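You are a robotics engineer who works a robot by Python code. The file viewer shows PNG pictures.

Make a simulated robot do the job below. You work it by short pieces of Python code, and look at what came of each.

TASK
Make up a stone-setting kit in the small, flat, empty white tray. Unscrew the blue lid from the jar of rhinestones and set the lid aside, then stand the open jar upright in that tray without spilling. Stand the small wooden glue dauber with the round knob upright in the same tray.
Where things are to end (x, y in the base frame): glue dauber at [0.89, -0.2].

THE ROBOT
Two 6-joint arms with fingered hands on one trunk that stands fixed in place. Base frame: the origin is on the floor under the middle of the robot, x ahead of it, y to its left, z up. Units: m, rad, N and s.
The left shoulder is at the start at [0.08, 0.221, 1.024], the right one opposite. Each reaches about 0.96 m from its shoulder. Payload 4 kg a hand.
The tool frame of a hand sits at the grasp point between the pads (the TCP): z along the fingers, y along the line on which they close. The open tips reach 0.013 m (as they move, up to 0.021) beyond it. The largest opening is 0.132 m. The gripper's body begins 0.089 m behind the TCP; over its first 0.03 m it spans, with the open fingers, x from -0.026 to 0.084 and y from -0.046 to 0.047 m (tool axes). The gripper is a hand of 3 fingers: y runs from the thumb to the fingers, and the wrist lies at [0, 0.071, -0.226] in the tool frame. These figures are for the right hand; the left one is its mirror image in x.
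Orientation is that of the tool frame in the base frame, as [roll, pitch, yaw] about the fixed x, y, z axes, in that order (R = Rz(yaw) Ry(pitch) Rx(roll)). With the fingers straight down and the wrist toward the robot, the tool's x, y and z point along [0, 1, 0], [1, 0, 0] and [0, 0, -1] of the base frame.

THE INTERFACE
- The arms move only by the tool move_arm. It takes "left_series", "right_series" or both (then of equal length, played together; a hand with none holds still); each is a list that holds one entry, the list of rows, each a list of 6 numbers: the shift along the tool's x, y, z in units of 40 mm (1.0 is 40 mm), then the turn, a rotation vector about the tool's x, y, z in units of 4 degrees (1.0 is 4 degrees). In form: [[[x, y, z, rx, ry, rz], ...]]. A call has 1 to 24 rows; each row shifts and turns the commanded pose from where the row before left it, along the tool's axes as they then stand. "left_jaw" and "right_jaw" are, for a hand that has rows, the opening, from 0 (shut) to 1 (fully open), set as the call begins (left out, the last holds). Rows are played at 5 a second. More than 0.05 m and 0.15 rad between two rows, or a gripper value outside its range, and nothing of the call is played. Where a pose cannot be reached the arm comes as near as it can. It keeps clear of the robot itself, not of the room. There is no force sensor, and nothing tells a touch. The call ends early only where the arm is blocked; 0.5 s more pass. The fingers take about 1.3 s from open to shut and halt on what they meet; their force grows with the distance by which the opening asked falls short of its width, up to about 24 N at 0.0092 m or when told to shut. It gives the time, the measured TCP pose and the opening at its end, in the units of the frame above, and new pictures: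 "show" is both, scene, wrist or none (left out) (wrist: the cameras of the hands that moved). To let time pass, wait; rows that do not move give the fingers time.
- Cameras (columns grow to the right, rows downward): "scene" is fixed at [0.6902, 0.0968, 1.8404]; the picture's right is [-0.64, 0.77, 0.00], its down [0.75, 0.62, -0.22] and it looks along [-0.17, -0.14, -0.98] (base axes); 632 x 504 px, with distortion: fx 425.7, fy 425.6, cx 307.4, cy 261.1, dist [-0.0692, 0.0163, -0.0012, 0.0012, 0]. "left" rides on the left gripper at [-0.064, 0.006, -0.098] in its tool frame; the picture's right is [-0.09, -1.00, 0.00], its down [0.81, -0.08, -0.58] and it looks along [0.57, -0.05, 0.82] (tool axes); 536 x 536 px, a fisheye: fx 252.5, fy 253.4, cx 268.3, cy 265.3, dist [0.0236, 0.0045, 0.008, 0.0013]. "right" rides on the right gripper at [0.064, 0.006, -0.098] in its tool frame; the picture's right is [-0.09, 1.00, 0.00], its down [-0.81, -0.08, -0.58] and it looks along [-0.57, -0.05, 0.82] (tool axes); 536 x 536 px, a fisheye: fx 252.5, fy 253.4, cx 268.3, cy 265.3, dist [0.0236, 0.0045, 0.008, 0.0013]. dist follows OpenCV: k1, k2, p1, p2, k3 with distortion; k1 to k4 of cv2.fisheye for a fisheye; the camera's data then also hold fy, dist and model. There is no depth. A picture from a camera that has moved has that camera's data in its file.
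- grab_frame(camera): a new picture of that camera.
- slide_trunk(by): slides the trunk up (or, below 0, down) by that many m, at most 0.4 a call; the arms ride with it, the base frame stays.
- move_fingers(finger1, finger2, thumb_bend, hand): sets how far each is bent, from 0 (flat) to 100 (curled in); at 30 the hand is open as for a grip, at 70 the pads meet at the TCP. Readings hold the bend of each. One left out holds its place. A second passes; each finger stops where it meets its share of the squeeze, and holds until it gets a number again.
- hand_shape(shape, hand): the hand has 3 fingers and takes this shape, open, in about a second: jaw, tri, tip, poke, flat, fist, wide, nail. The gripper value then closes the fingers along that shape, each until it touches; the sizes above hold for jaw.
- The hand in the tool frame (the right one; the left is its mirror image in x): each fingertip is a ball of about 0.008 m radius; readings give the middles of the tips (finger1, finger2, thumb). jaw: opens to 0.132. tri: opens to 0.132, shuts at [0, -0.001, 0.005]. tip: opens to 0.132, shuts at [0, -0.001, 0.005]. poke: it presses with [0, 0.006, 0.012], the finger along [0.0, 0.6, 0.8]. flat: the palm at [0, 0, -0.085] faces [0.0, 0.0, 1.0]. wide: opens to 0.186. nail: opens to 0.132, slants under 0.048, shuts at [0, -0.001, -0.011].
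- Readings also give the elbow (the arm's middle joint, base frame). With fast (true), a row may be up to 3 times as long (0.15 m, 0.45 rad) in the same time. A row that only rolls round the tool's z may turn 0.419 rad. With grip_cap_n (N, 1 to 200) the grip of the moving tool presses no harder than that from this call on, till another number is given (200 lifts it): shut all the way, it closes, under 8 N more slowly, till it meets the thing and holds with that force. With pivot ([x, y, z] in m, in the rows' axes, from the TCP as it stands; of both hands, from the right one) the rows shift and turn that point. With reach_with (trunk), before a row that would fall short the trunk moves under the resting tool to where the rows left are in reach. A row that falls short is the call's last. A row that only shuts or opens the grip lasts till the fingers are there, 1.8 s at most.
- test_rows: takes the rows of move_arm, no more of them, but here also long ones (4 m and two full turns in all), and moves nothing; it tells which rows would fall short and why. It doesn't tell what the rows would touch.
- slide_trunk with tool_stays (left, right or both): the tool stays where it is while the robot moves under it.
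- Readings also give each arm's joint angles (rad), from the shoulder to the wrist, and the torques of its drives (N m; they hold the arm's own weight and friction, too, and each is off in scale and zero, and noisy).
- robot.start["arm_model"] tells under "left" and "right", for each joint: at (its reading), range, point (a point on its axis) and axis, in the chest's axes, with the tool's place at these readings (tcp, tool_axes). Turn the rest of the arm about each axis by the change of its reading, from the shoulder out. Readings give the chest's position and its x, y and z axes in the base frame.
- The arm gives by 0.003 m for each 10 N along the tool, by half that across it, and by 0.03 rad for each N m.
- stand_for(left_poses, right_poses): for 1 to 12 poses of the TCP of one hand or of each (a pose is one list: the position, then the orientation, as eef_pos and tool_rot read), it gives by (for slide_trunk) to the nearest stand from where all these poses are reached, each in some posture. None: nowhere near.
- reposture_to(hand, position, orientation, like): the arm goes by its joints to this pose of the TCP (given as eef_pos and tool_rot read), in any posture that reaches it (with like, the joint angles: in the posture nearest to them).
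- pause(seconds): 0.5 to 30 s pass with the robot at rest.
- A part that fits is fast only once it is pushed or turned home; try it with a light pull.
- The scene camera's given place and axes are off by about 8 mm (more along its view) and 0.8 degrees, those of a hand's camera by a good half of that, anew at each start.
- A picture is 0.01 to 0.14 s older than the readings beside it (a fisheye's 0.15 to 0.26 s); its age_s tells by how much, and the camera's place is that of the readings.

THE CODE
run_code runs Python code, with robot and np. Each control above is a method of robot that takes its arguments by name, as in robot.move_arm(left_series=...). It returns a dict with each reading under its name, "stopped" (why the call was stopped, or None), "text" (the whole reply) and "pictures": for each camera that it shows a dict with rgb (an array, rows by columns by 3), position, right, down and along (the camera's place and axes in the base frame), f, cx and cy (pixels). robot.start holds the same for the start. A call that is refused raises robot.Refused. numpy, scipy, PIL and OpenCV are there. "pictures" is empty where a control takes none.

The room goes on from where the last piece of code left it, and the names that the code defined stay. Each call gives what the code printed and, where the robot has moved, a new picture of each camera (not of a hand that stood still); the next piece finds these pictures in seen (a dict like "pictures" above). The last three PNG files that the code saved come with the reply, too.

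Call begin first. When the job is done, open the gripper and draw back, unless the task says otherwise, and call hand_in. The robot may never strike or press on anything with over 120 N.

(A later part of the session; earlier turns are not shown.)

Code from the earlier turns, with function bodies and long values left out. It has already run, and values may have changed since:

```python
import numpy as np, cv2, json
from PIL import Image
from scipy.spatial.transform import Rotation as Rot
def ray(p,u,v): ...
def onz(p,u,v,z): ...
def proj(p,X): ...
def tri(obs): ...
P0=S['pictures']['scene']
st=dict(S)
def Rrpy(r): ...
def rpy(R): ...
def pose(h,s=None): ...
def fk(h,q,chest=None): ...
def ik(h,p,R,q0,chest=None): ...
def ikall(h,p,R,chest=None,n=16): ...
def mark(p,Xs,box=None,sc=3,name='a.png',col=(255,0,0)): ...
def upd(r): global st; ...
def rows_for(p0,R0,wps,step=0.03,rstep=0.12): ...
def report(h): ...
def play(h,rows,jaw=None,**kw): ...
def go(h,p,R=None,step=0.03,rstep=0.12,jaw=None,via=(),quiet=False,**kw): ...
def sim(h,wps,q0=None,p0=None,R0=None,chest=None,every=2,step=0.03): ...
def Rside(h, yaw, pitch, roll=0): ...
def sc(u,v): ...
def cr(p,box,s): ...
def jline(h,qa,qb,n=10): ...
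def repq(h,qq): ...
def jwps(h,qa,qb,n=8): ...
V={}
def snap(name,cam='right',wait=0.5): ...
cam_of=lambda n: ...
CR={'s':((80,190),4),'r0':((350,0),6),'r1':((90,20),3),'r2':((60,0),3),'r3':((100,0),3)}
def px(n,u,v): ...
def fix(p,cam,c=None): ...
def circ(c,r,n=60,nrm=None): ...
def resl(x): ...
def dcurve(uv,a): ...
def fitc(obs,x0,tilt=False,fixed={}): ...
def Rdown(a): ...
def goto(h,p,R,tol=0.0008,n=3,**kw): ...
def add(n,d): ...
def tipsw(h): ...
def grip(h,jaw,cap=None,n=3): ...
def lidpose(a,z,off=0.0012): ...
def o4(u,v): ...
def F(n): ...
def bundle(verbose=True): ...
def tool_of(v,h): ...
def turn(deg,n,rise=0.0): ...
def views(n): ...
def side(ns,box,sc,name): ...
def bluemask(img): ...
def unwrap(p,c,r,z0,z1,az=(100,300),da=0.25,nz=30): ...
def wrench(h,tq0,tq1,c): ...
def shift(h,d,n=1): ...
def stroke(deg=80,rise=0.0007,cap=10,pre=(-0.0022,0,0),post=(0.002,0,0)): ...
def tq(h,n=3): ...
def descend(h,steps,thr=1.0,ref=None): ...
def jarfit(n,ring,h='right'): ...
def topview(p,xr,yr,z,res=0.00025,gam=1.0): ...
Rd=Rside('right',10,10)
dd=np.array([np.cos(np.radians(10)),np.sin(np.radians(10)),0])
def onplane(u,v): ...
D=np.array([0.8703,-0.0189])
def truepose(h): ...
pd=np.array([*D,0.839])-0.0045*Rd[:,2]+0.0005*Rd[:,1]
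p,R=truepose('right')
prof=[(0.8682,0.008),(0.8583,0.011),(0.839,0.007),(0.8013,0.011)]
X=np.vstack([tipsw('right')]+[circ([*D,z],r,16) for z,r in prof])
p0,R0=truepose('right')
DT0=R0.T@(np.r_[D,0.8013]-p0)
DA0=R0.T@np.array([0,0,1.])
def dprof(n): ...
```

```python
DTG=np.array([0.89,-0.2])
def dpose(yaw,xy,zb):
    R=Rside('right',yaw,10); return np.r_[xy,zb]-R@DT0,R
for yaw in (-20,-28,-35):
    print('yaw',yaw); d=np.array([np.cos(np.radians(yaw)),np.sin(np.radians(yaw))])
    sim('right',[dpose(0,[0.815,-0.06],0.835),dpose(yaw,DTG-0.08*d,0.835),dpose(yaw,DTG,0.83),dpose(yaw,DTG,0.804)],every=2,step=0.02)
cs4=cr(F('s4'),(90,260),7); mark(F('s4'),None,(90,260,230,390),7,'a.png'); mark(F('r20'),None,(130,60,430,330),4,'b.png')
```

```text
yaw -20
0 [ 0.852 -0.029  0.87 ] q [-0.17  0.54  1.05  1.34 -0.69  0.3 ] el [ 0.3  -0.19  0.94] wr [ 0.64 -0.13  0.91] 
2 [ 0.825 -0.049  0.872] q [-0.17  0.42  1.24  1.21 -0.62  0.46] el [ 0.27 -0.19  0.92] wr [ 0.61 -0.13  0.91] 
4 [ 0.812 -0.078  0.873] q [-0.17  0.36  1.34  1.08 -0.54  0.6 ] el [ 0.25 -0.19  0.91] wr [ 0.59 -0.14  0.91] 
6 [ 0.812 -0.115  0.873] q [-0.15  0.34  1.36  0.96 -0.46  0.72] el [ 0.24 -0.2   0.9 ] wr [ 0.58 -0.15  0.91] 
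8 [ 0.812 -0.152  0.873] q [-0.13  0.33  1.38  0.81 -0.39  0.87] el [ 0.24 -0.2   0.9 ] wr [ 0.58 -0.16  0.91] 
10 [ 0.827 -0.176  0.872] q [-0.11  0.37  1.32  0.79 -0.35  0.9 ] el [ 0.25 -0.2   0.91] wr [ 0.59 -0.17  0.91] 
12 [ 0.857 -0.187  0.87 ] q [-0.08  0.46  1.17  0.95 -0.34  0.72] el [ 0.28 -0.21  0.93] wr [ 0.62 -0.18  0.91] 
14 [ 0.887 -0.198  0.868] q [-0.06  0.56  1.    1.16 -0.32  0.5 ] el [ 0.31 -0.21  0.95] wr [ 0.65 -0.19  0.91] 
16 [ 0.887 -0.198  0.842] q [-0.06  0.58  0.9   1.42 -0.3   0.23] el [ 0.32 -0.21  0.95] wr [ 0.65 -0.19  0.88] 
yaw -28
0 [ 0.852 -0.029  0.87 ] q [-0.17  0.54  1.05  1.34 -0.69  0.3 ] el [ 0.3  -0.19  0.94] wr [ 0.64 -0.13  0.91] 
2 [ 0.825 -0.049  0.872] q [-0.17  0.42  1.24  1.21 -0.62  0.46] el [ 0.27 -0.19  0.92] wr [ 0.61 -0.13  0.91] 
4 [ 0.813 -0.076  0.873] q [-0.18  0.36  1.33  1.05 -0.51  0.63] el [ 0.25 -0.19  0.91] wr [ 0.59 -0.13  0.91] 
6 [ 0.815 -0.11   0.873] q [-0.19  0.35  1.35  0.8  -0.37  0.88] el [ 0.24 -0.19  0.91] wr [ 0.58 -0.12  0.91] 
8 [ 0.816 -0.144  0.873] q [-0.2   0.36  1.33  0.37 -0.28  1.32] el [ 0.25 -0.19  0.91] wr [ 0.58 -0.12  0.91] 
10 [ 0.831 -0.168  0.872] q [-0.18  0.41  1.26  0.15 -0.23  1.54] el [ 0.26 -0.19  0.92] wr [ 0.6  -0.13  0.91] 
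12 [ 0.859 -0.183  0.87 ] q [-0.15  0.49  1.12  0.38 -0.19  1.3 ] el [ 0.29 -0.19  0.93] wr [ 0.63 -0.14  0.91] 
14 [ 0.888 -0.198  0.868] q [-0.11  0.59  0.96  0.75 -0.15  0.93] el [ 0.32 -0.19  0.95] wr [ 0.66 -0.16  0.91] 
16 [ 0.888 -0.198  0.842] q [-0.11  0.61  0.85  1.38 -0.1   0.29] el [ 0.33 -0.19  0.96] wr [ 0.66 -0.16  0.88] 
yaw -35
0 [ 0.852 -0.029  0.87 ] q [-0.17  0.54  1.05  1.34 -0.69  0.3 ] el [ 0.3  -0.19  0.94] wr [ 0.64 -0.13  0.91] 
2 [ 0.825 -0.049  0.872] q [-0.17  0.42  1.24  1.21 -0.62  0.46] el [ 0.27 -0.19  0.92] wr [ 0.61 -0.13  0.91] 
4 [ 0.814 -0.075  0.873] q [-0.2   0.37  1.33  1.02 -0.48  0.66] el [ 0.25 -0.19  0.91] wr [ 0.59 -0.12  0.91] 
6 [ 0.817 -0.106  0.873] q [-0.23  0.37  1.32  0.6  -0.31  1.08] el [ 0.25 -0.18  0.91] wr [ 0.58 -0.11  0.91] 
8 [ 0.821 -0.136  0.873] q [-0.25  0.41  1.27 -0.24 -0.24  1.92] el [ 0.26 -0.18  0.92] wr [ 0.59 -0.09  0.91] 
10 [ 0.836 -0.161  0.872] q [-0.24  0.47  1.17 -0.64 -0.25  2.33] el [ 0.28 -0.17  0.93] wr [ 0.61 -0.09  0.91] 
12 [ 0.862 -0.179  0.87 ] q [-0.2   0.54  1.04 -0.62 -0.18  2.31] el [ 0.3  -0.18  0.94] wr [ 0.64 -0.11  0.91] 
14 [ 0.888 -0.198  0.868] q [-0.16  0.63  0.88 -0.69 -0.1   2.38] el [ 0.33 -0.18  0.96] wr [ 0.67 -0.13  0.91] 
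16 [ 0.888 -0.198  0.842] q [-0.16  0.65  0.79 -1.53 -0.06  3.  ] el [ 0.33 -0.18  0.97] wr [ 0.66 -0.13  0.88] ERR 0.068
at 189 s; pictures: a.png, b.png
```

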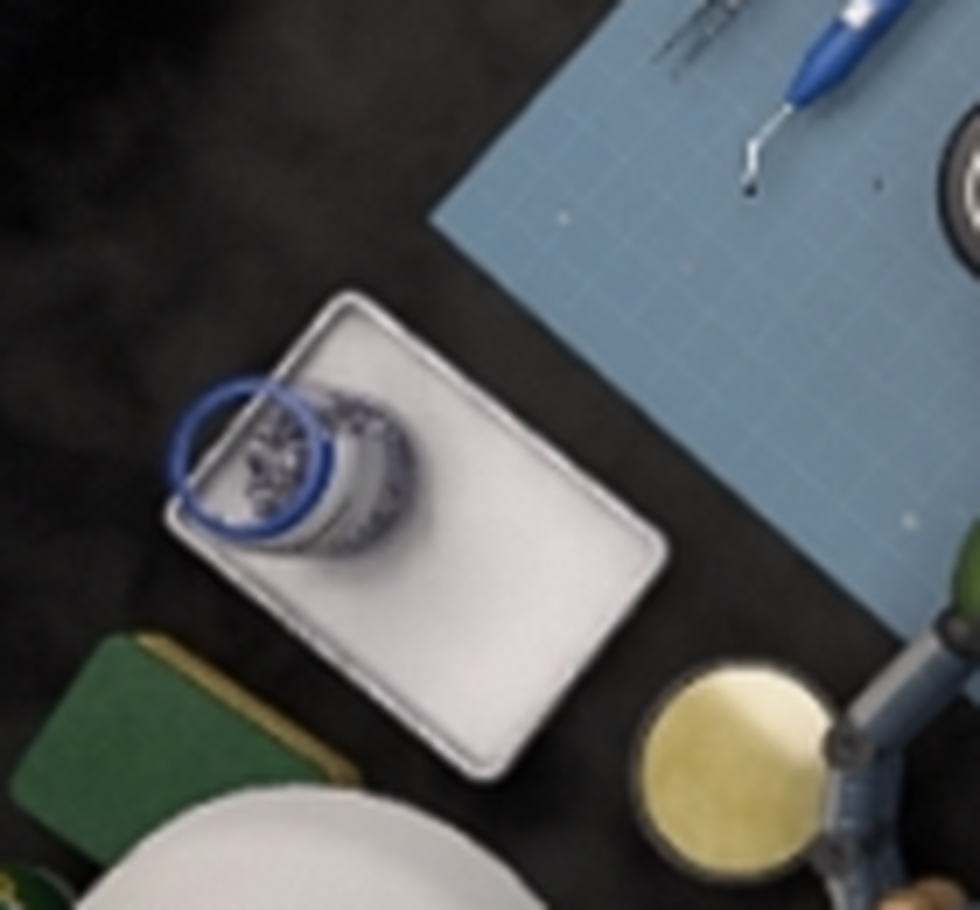

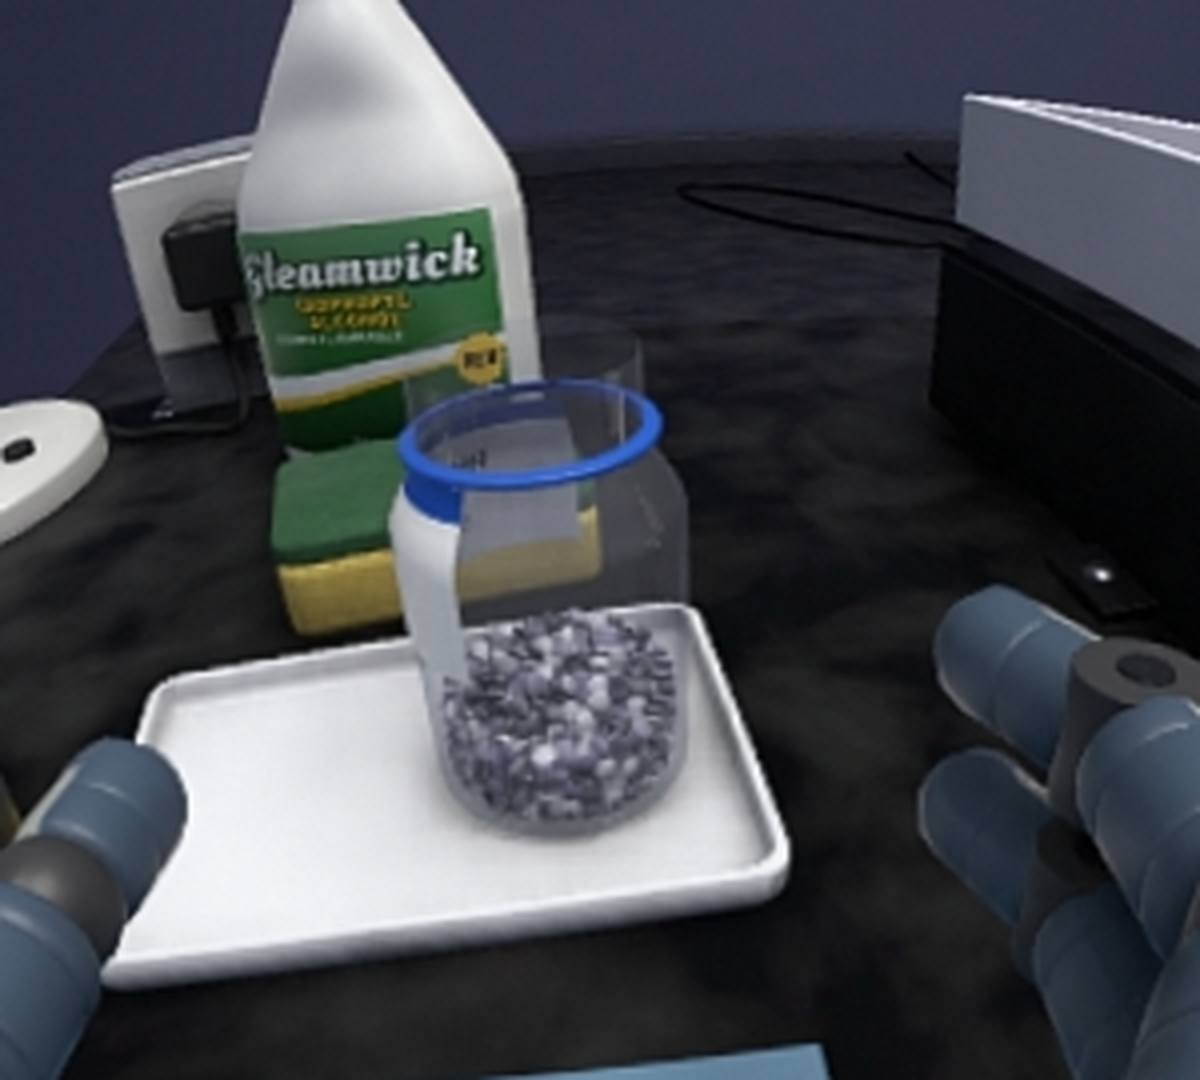

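```python
def intool(n,u,v,x):
    p,R=tool_of(n,'right'); o,d=ray(F(n),u,v); o=R.T@(o-p); d=R.T@d; return o+d*(x-o[0])/d[0]
FJ={'closed':[np.array([0.012,0.0145,0.005]),intool('r24',340,224,0.022),intool('r24',402,266,0.022)],'open45':[np.array([0.012,0.030,0.005]),intool('r22',373,224,0.022),intool('r22',431,270,0.022)]}
print(FJ)
CR['r20']=((130,60),4)
jr=fitc({'r20':[(398,445),(420,475),(480,488),(560,485),(630,462),(663,422),(630,391),(560,378),(480,388),(420,413)],'s4':[(90+0,0)][:0]} if False else {'r20':[(398,445),(420,475),(480,488),(560,485),(630,462),(663,422),(630,391),(560,378),(480,388),(420,413)]},[0.893,-0.272,0.886,0.0252],fixed={3:0.0252})
for yaw in (-15,-20,-23,-26):
    p,R=dpose(yaw,DTG,0.804); out=[]
    for k,l in FJ.items():
        pts_=[p+R@(a+(b-a)*t) for a,b in zip(l[:-1],l[1:]) for t in np.linspace(0,1,6)]
        out.append((k,round(min(np.linalg.norm(x[:2]-jr[:2]) for x in pts_)-0.0295-0.0095,4)))
    print(yaw,out)
```

```text
{'closed': [array([0.012 , 0.0145, 0.005 ]), array([ 0.022 ,  0.029 , -0.0154]), array([ 0.022 ,  0.0412, -0.0437])], 'open45': [array([0.012, 0.03 , 0.005]), array([ 0.022 ,  0.0417, -0.0168]), array([ 0.022 ,  0.0497, -0.0468])]}
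[ 0.8926 -0.2718  0.8871  0.0252] [0.6 0.1 0.2 0.7 0.3 0.6 0.  0.7 0.6 0.4]
-15 [('closed', np.float64(0.0147)), ('open45', np.float64(0.0036))]
-20 [('closed', np.float64(0.0167)), ('open45', np.float64(0.0048))]
-23 [('closed', np.float64(0.0177)), ('open45', np.float64(0.0055))]
-26 [('closed', np.float64(0.0184)), ('open45', np.float64(0.0063))]
at 189 s; pictures: none, as the robot has not moved
```

```python
yaw=-21; d=np.array([np.cos(np.radians(yaw)),np.sin(np.radians(yaw))])
go('right',*dpose(yaw,DTG-0.075*d,0.835),via=[dpose(0,[0.815,-0.055],0.835)],step=0.015,rstep=0.04)
p,R=truepose('right'); pt_,Rt_=dpose(yaw,DTG,0.825)
play('right',rows_for(p,R,[(pt_,Rt_)],0.012,0.04)); report('right')
p,R=truepose('right'); print('foot',p+R@DT0,'axis',R@DA0)
snap('r26'); snap('s5','scene',0)
mark(F('r26'),np.vstack([dprof('r26'),circ([*DTG,0.804],0.011,16)]),(150,100,480,400),3,'a.png'); mark(F('s5'),circ([*DTG,0.892],0.008,10),(90,260,230,390),7,'b.png')
```

```text
right p [ 0.8165 -0.1729  0.8737] rpy [-3.135 -1.391 -0.373] gap 0.0119 q [-0.122  0.339  0.     1.377  0.668 -0.354  1.021] elbow [ 0.2394 -0.1995  0.9025] chest 1.2446
  err [-0.001  -0.0016  0.0007] [0.1711 0.2571 0.0005]
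right p [ 0.8882 -0.1986  0.8641] rpy [ 3.125 -1.4   -0.349] gap 0.0119 q [-0.063  0.565  0.     0.988  1.173 -0.297  0.485] elbow [ 0.3156 -0.207   0.9506] chest 1.2446
foot [ 0.8909 -0.1998  0.826 ] axis [0.0008 0.0029 1.    ]
at 195 s; pictures: scene, right, a.png, b.png
```

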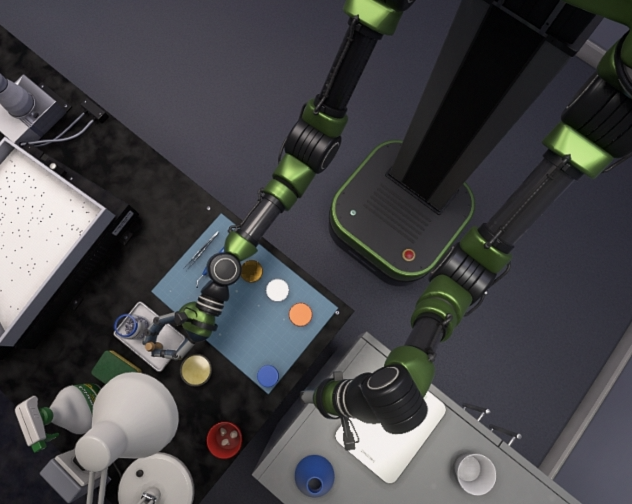

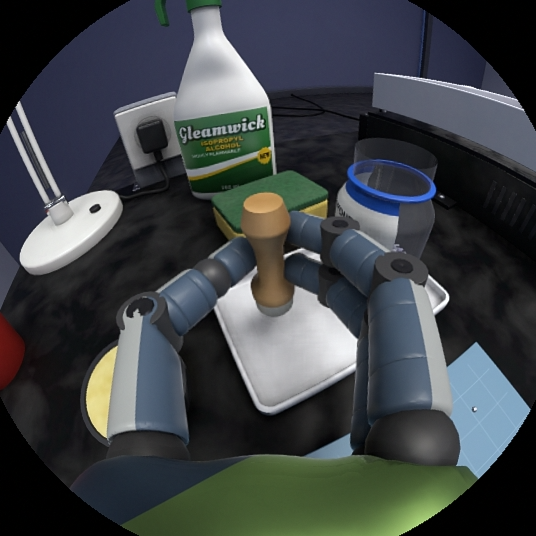

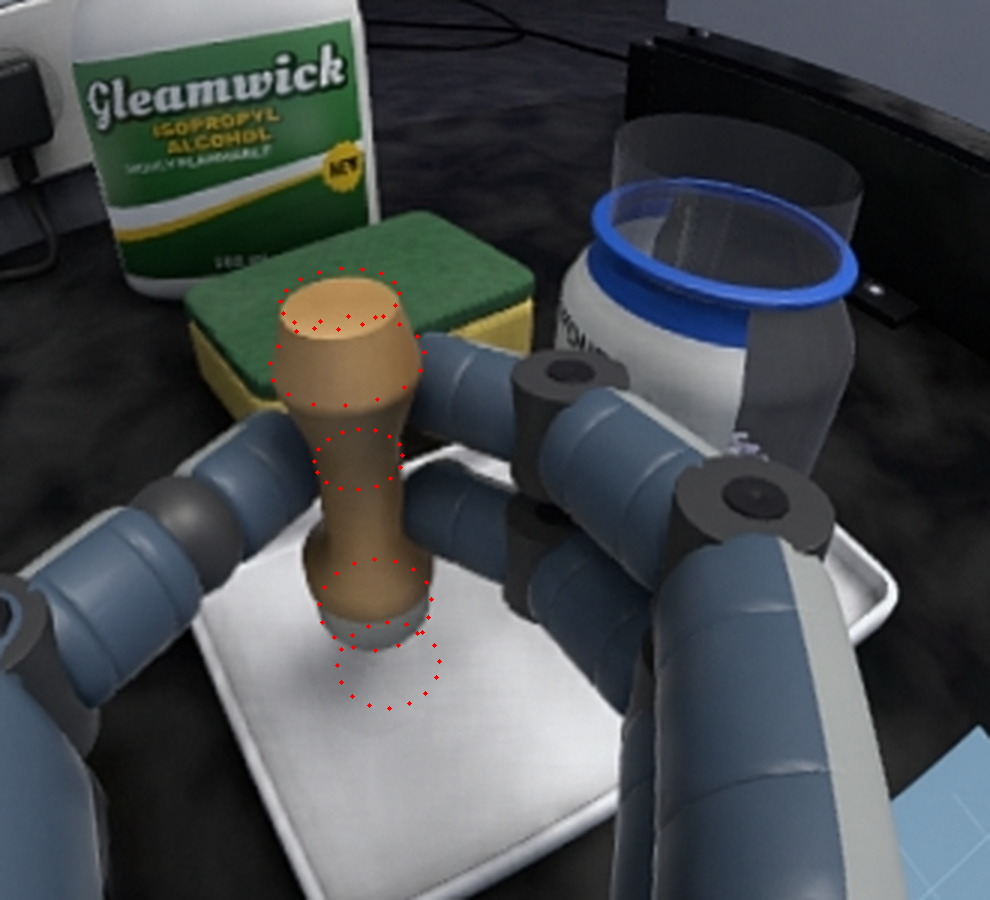

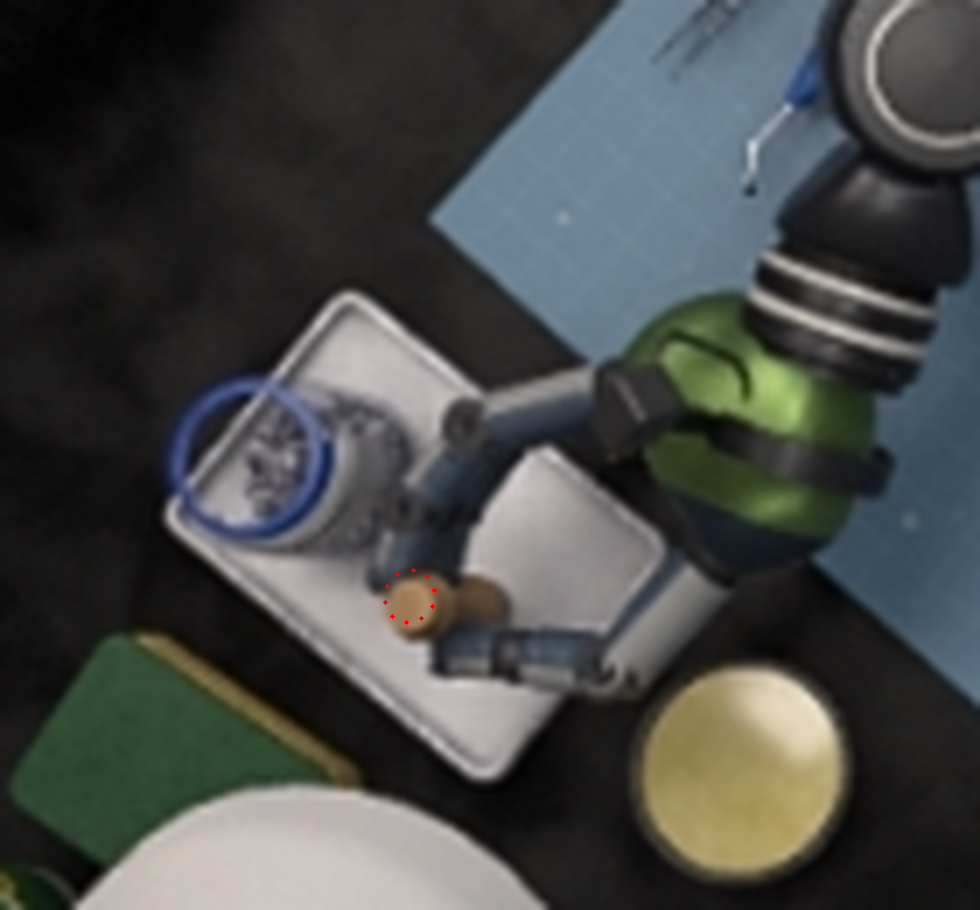

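```python
shift('right',[0,0,-0.012],3)
p,R=truepose('right'); print('foot',p+R@DT0,R@DA0)
descend('right',[0.004,0.002,0.001,0.001,0.001,0.001,0.001,0.001],thr=1.3)
p,R=truepose('right'); print('foot',p+R@DT0,R@DA0)
snap('r27'); side(['r26','r27'],(200,180,340,330),4,'a.png')
```

```text
foot [ 0.8927 -0.1998  0.8132] [-0.0003  0.0024  1.    ]
[ 0.8899 -0.1977  0.847 ] dtq [0. 0. 0. 0. 0. 0. 0.]
[ 0.8886 -0.1975  0.8438] dtq [ 0.03 -0.43 -0.01  0.03 -0.01 -0.04  0.01]
[ 0.8901 -0.1969  0.8433] dtq [-0.28 -0.7  -0.16 -0.04  0.   -0.12  0.1 ]
[ 0.8896 -0.1972  0.843 ] dtq [ 0.17 -2.34 -0.22 -1.26  0.06 -0.08  0.21]
touch
foot [ 0.8917 -0.1985  0.8051] [-0.0001  0.0026  1.    ]
at 204 s; pictures: scene, right, a.png
```

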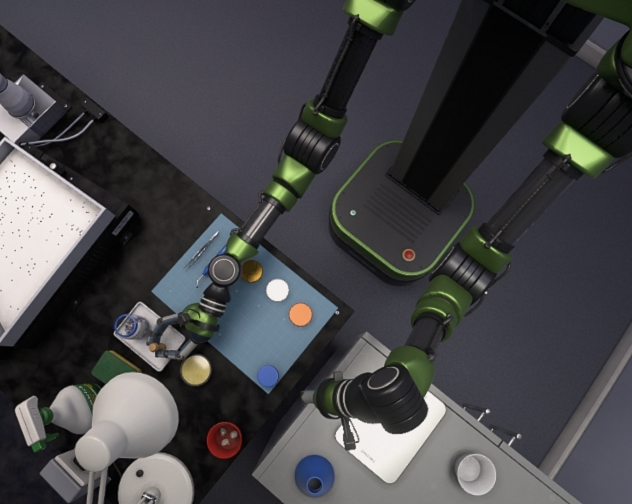

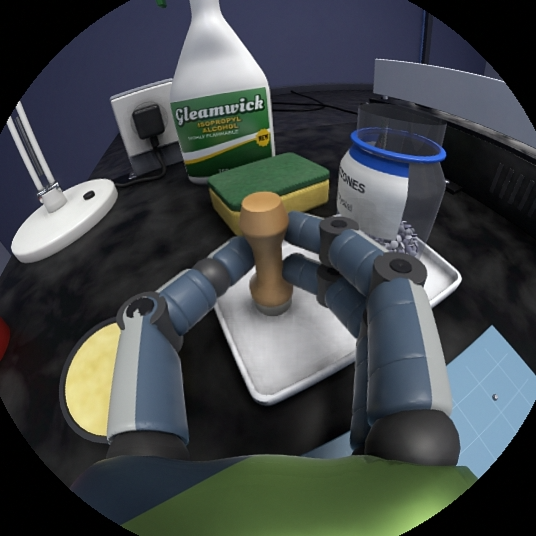

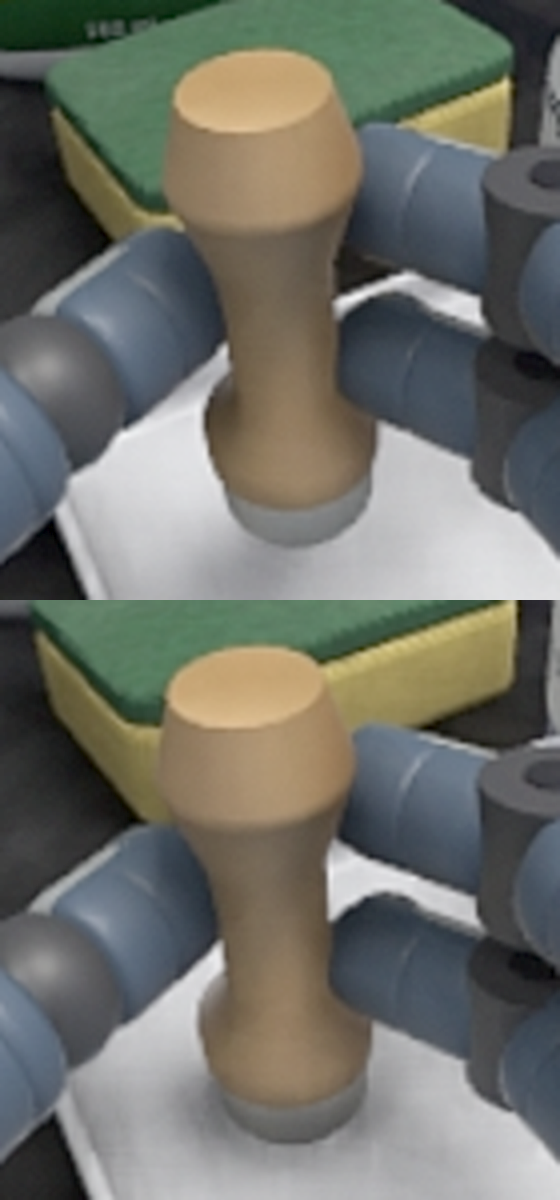

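```python
shift('right',[0,0,0.0005])
grip('right',0.14,None,4)
grip('right',0.24,None,4)
snap('r28'); snap('s6','scene',0)
mark(F('r28'),None,(150,100,480,400),3,'a.png'); mark(F('s6'),None,(90,260,230,390),7,'b.png')
```

```text
right gap 0.0177 tips [[0.0114, 0.0182, 0.0054], [-0.0121, 0.0166, 0.0045], [-0.0001, -0.0189, 0.0032]] bend [64.0, 65.0, 65.0] p [0.8899, -0.197, 0.8431]
right gap 0.0314 tips [[0.0118, 0.024, 0.0052], [-0.0124, 0.0248, 0.0052], [-0.0003, -0.0249, 0.0038]] bend [61.0, 60.0, 61.0] p [0.8899, -0.197, 0.8431]
at 208 s; pictures: scene, right, a.png, b.png
```

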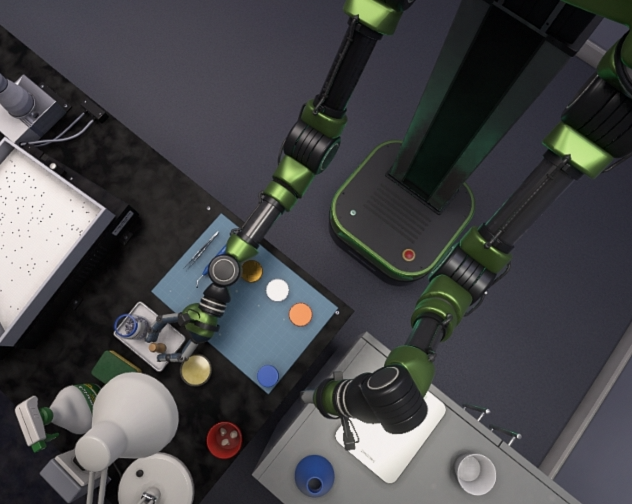

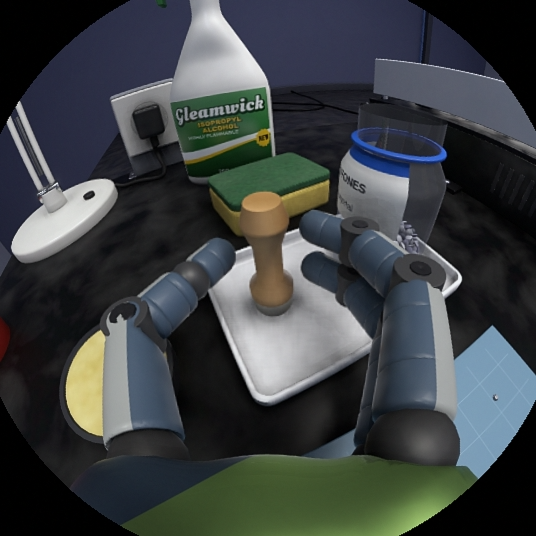

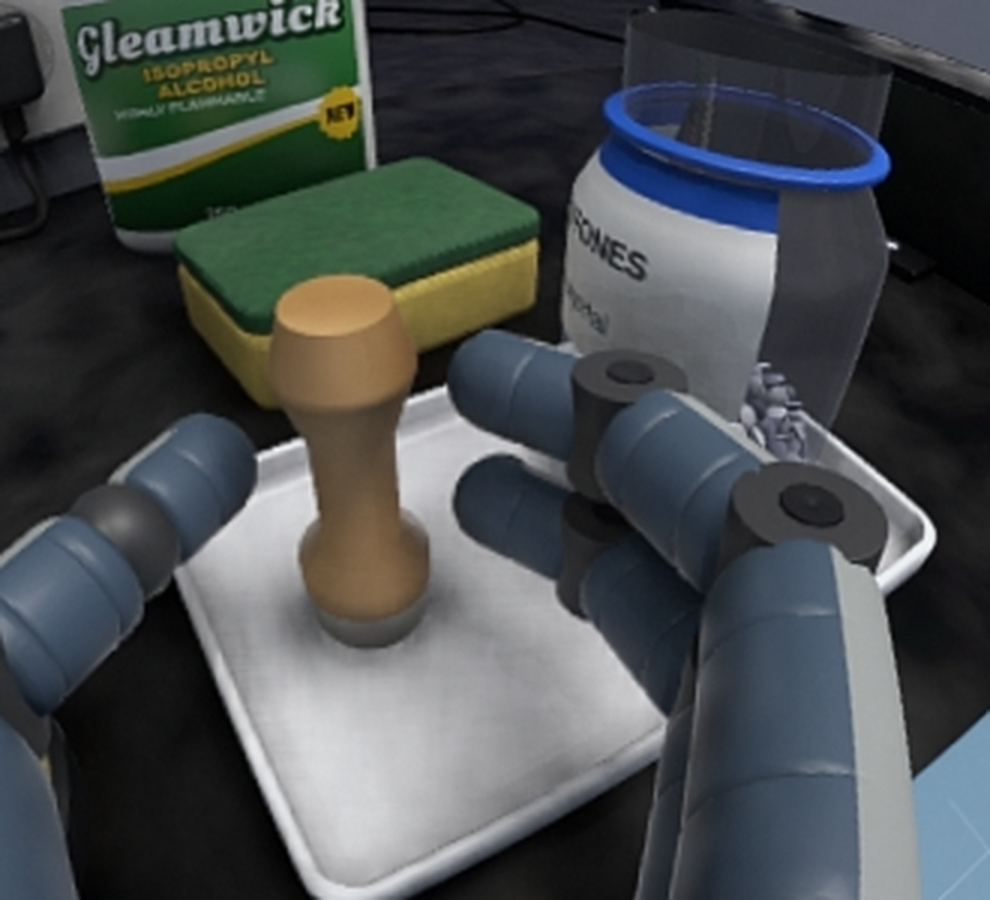

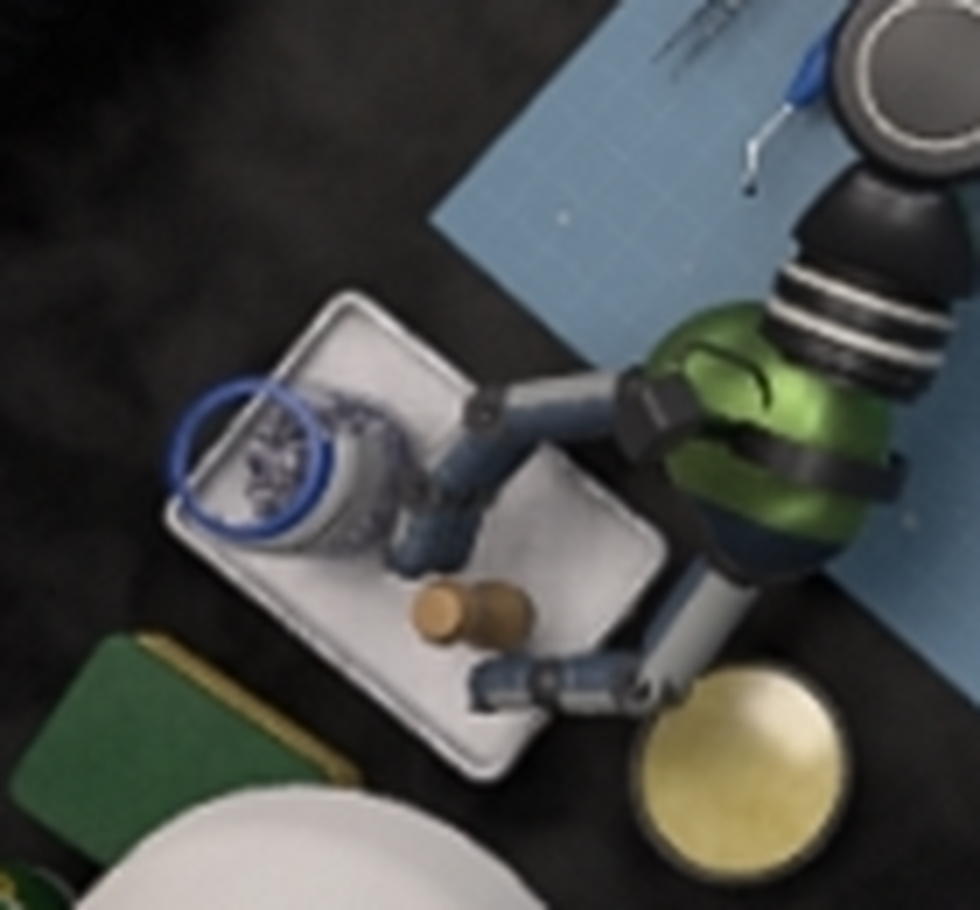

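```python
p,R=pose('right'); d3=np.r_[d,0]
play('right',rows_for(p,R,[(p-0.03*d3+[0,0,0.003],R)],0.008))
p,R=pose('right')
go('right',p-0.06*d3+[0,0,0.03],R,step=0.015); snap('r29')
go('right',[0.72,-0.21,0.94],Rside('right',-5,10),step=0.02,rstep=0.05)
grip('right',1.0,200,4); snap('r30')
grip('left',1.0,200,4)
upd(robot.pause(seconds=2)); snap('s7','scene',0); snap('r31','right',0)
mark(F('r29'),None,(200,120,460,320),4,'a.png'); mark(F('r31'),None,(130,130,400,330),4,'b.png'); mark(F('s7'),None,(80,190,380,504),4,'c.png')
```

```text
right p [ 0.8023 -0.1648  0.876 ] rpy [ 3.127 -1.396 -0.352] gap 0.0314 q [-0.141  0.304  0.     1.431  0.593 -0.354  1.089] elbow [ 0.2284 -0.2014  0.8958] chest 1.2446
  err [-0.0012  0.0007  0.0001] [-0.0934  0.0348  0.0087]
right p [ 0.7235 -0.2087  0.9408] rpy [ 3.123 -1.399 -0.073] gap 0.0314 q [ 0.093  0.131  0.     1.854  0.991 -0.88   0.796] elbow [ 0.165  -0.2278  0.8747] chest 1.2446
  err [0.0035 0.0013 0.0008] [-0.1955 -0.1416 -0.2319]
right gap 0.1316 tips [[0.0123, 0.075, 0.005], [-0.0129, 0.0747, 0.0054], [-0.0001, -0.0745, 0.004]] bend [30.0, 30.0, 27.0] p [0.7235, -0.2087, 0.9408]
left gap 0.1314 tips [[-0.0121, 0.0728, 0.005], [0.0126, 0.074, 0.005], [-0.0002, -0.075, 0.004]] bend [30.0, 30.0, 27.0] p [0.7024, 0.1671, 0.967]
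at 220 s; pictures: scene, right, left, a.png, b.png, c.png
```

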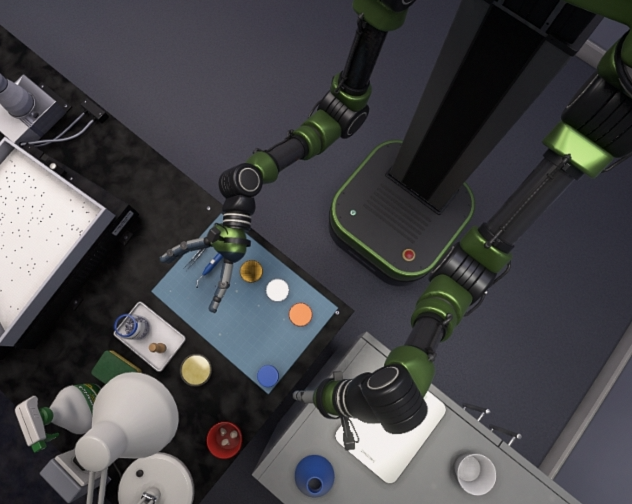

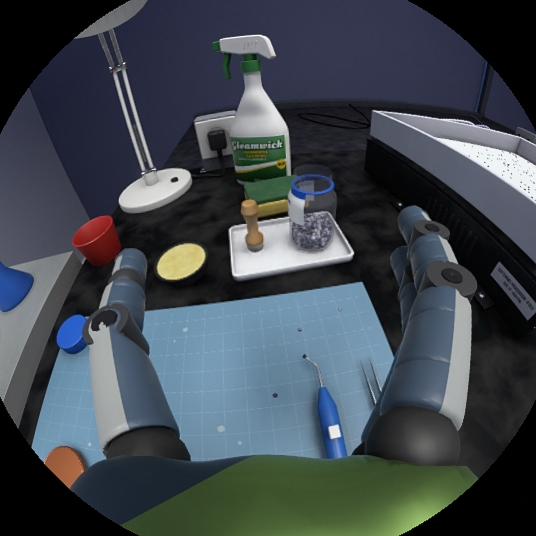

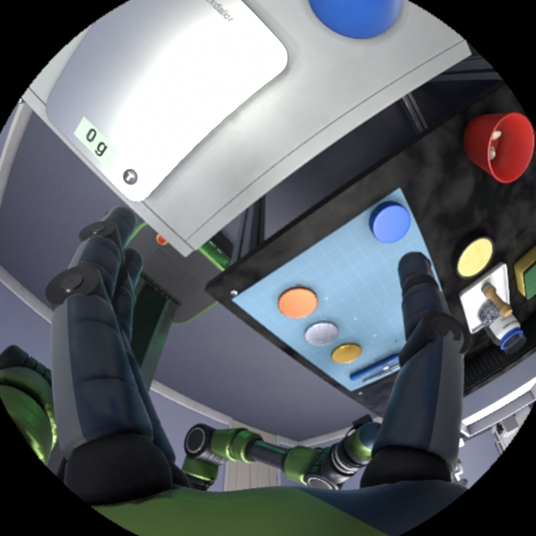

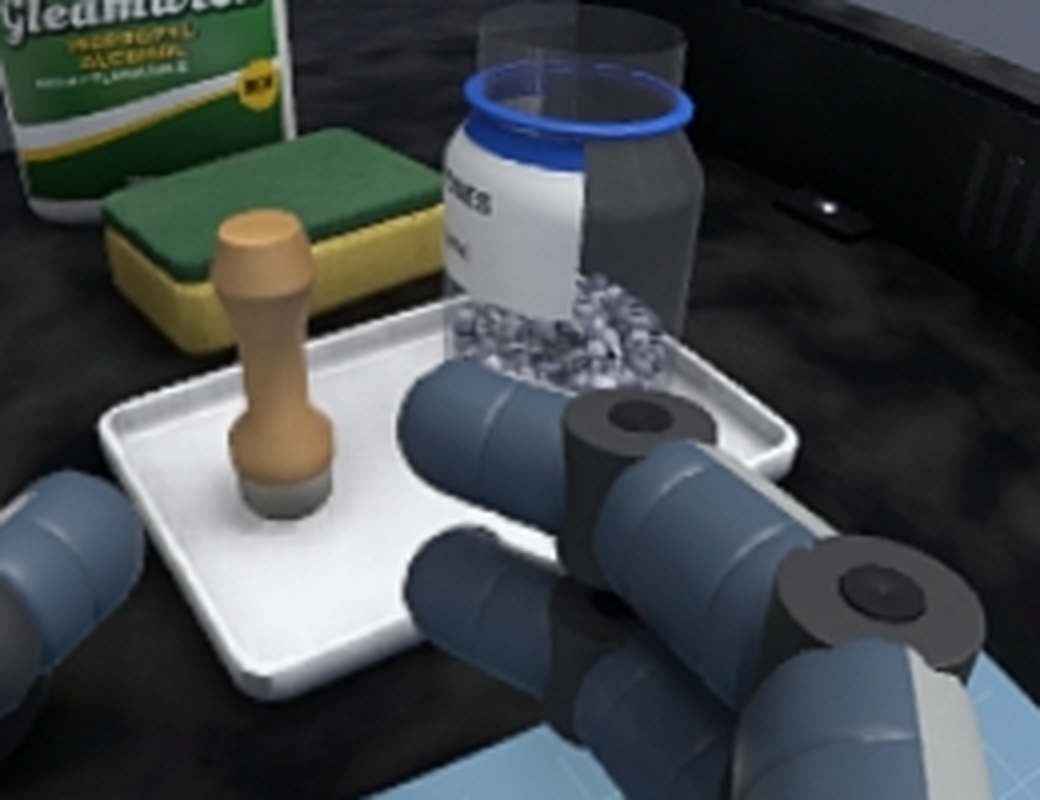

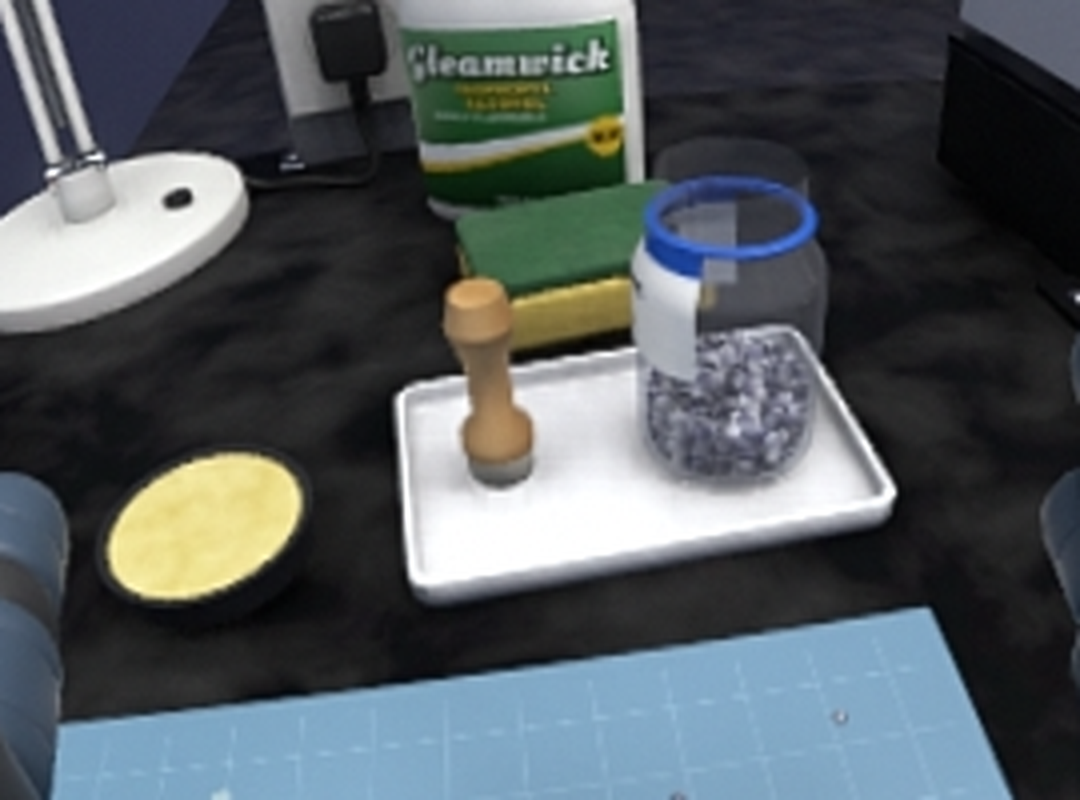

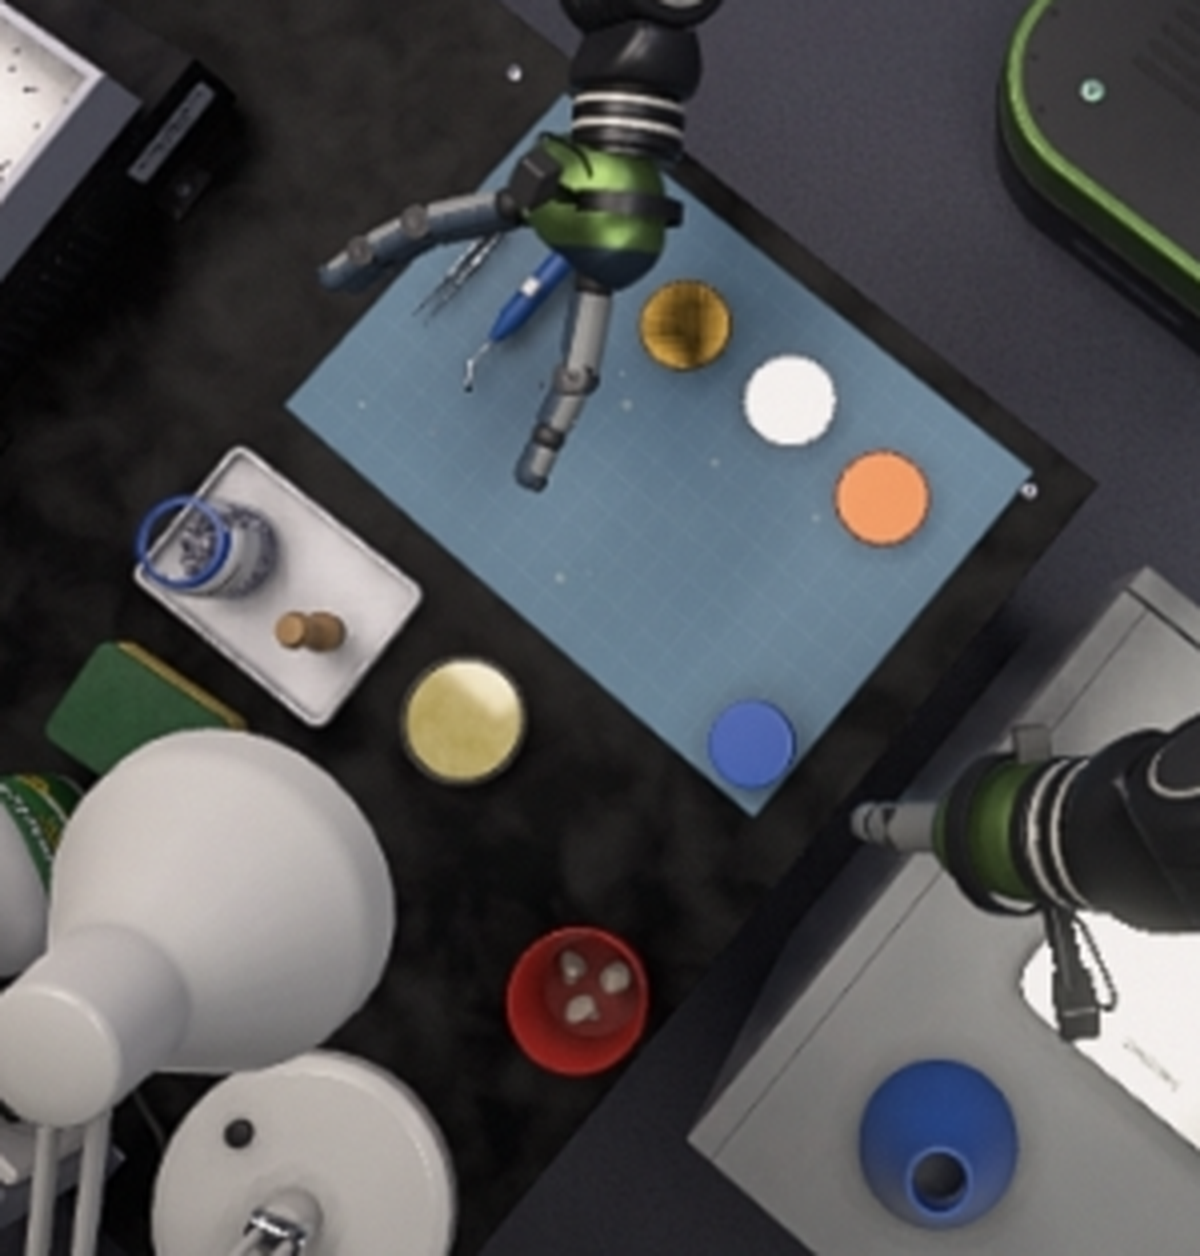

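```python
CR['r29']=((200,120),4); CR['r31']=((130,130),4); CR['s7']=((80,190),4)
print('dauber top',tri([(F('r29'),*px('r29',258,228)),(F('r31'),*px('r31',476,293)),(F('s7'),*px('s7',290,632))]))
fitc({'r29':[(243,495),(260,513),(285,518),(312,512),(331,490)],'r31':[(470,472),(485,485),(503,487),(522,481),(532,466)]},[0.89,-0.2,0.805,0.0107],fixed={3:0.0107})
sim('right',[([0.62,-0.23,0.98],Rside('right',0,10))]); sim('left',[([0.66,0.22,0.97],Rdown(138))])
go('right',[0.62,-0.23,0.98],Rside('right',0,10))
go('left',[0.66,0.22,0.97],Rdown(138))
upd(robot.pause(seconds=2)); snap('s8','scene',0)
a=np.array(Image.fromarray(P0['rgb']).crop((80,190,380,504)).resize((600,628),Image.LANCZOS)); b=np.array(Image.fromarray(V['s8']['rgb']).crop((80,190,380,504)).resize((600,628),Image.LANCZOS))
Image.fromarray(np.hstack([a,b])).save('a.png')
```

```text
dauber top (array([ 0.8933, -0.1969,  0.8711]), [0.0011123755461804018, 0.001219768128152164, 0.0018106477315168446])
[ 0.8926 -0.1977  0.806   0.0107] [0.3 0.4 0.3 0.3 0.5 0.2 0.4 0.6 0.6 0.2]
0 [ 0.698 -0.214  0.951] q [ 0.12  0.08  1.94  1.   -0.94  0.81] el [ 0.15 -0.23  0.87] wr [ 0.47 -0.27  0.99] 
2 [ 0.646 -0.225  0.97 ] q [ 0.2  -0.01  2.11  1.05 -1.07  0.82] el [ 0.11 -0.23  0.87] wr [ 0.42 -0.29  1.01] 
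3 [ 0.62 -0.23  0.98] q [ 0.24 -0.06  2.19  1.09 -1.14  0.83] el [ 0.1  -0.23  0.87] wr [ 0.4  -0.3   1.02] 
0 [0.688 0.185 0.968] q [ 0.03  0.73  1.58  0.49 -1.75  2.58] el [0.36 0.23 0.99] wr [0.64 0.23 1.19] 
2 [0.66 0.22 0.97] q [ 0.09  0.67  1.7   0.51 -1.82  2.59] el [0.34 0.24 0.98] wr [0.61 0.27 1.2 ] 
right p [ 0.6187 -0.232   0.9789] rpy [-3.121 -1.398 -0.018] gap 0.1316 q [ 0.257 -0.063  0.     2.196  1.105 -1.148  0.817] elbow [ 0.0955 -0.2238  0.8682] chest 1.2442
  err [-0.0013 -0.002  -0.0011] [ 0.203  -0.1013  0.1308]
left p [0.6588 0.2202 0.9715] rpy [ 3.136 -0.005 -2.308] gap 0.1314 q [ 0.089  0.674  0.     1.709  0.511 -1.834  2.592] elbow [0.343  0.2431 0.9737] chest 1.2442
  err [-0.0012  0.0002  0.0015] [ 0.0024  0.4298 -0.2395]
at 224 s; pictures: scene, right, left, a.png
```

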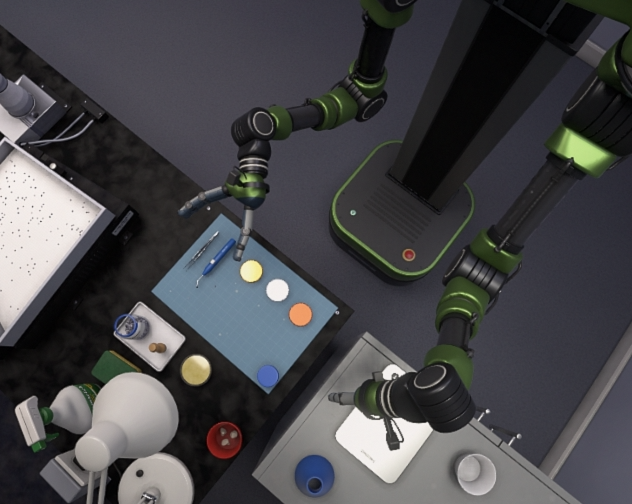

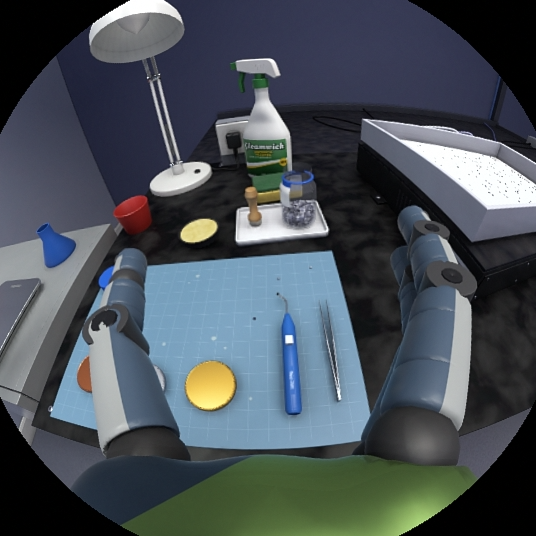

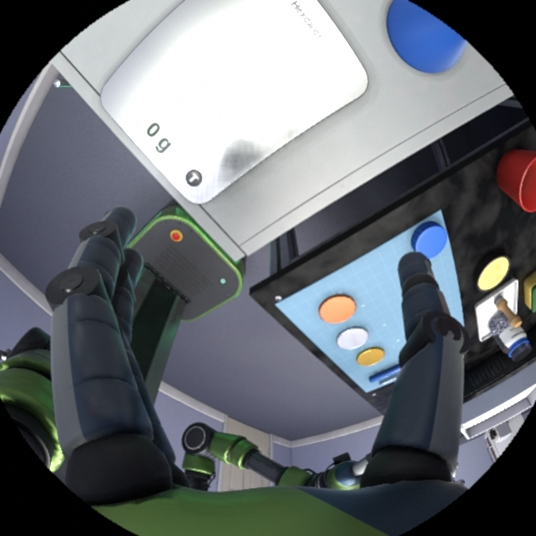

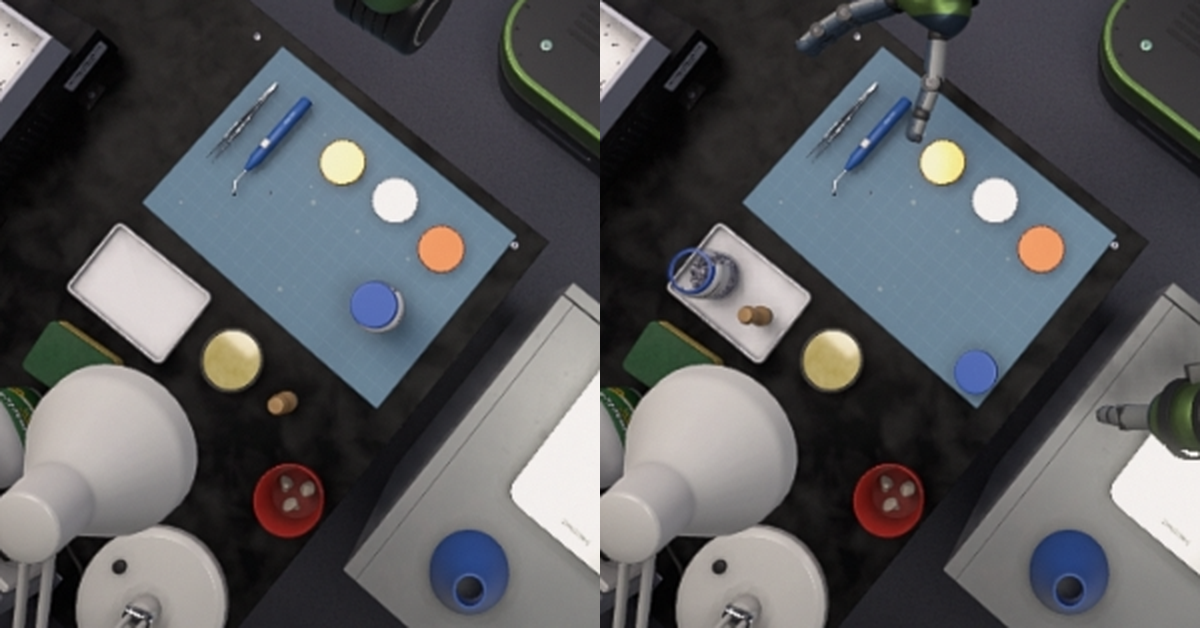

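Request:
hand_in()

```text
Handed in.
```

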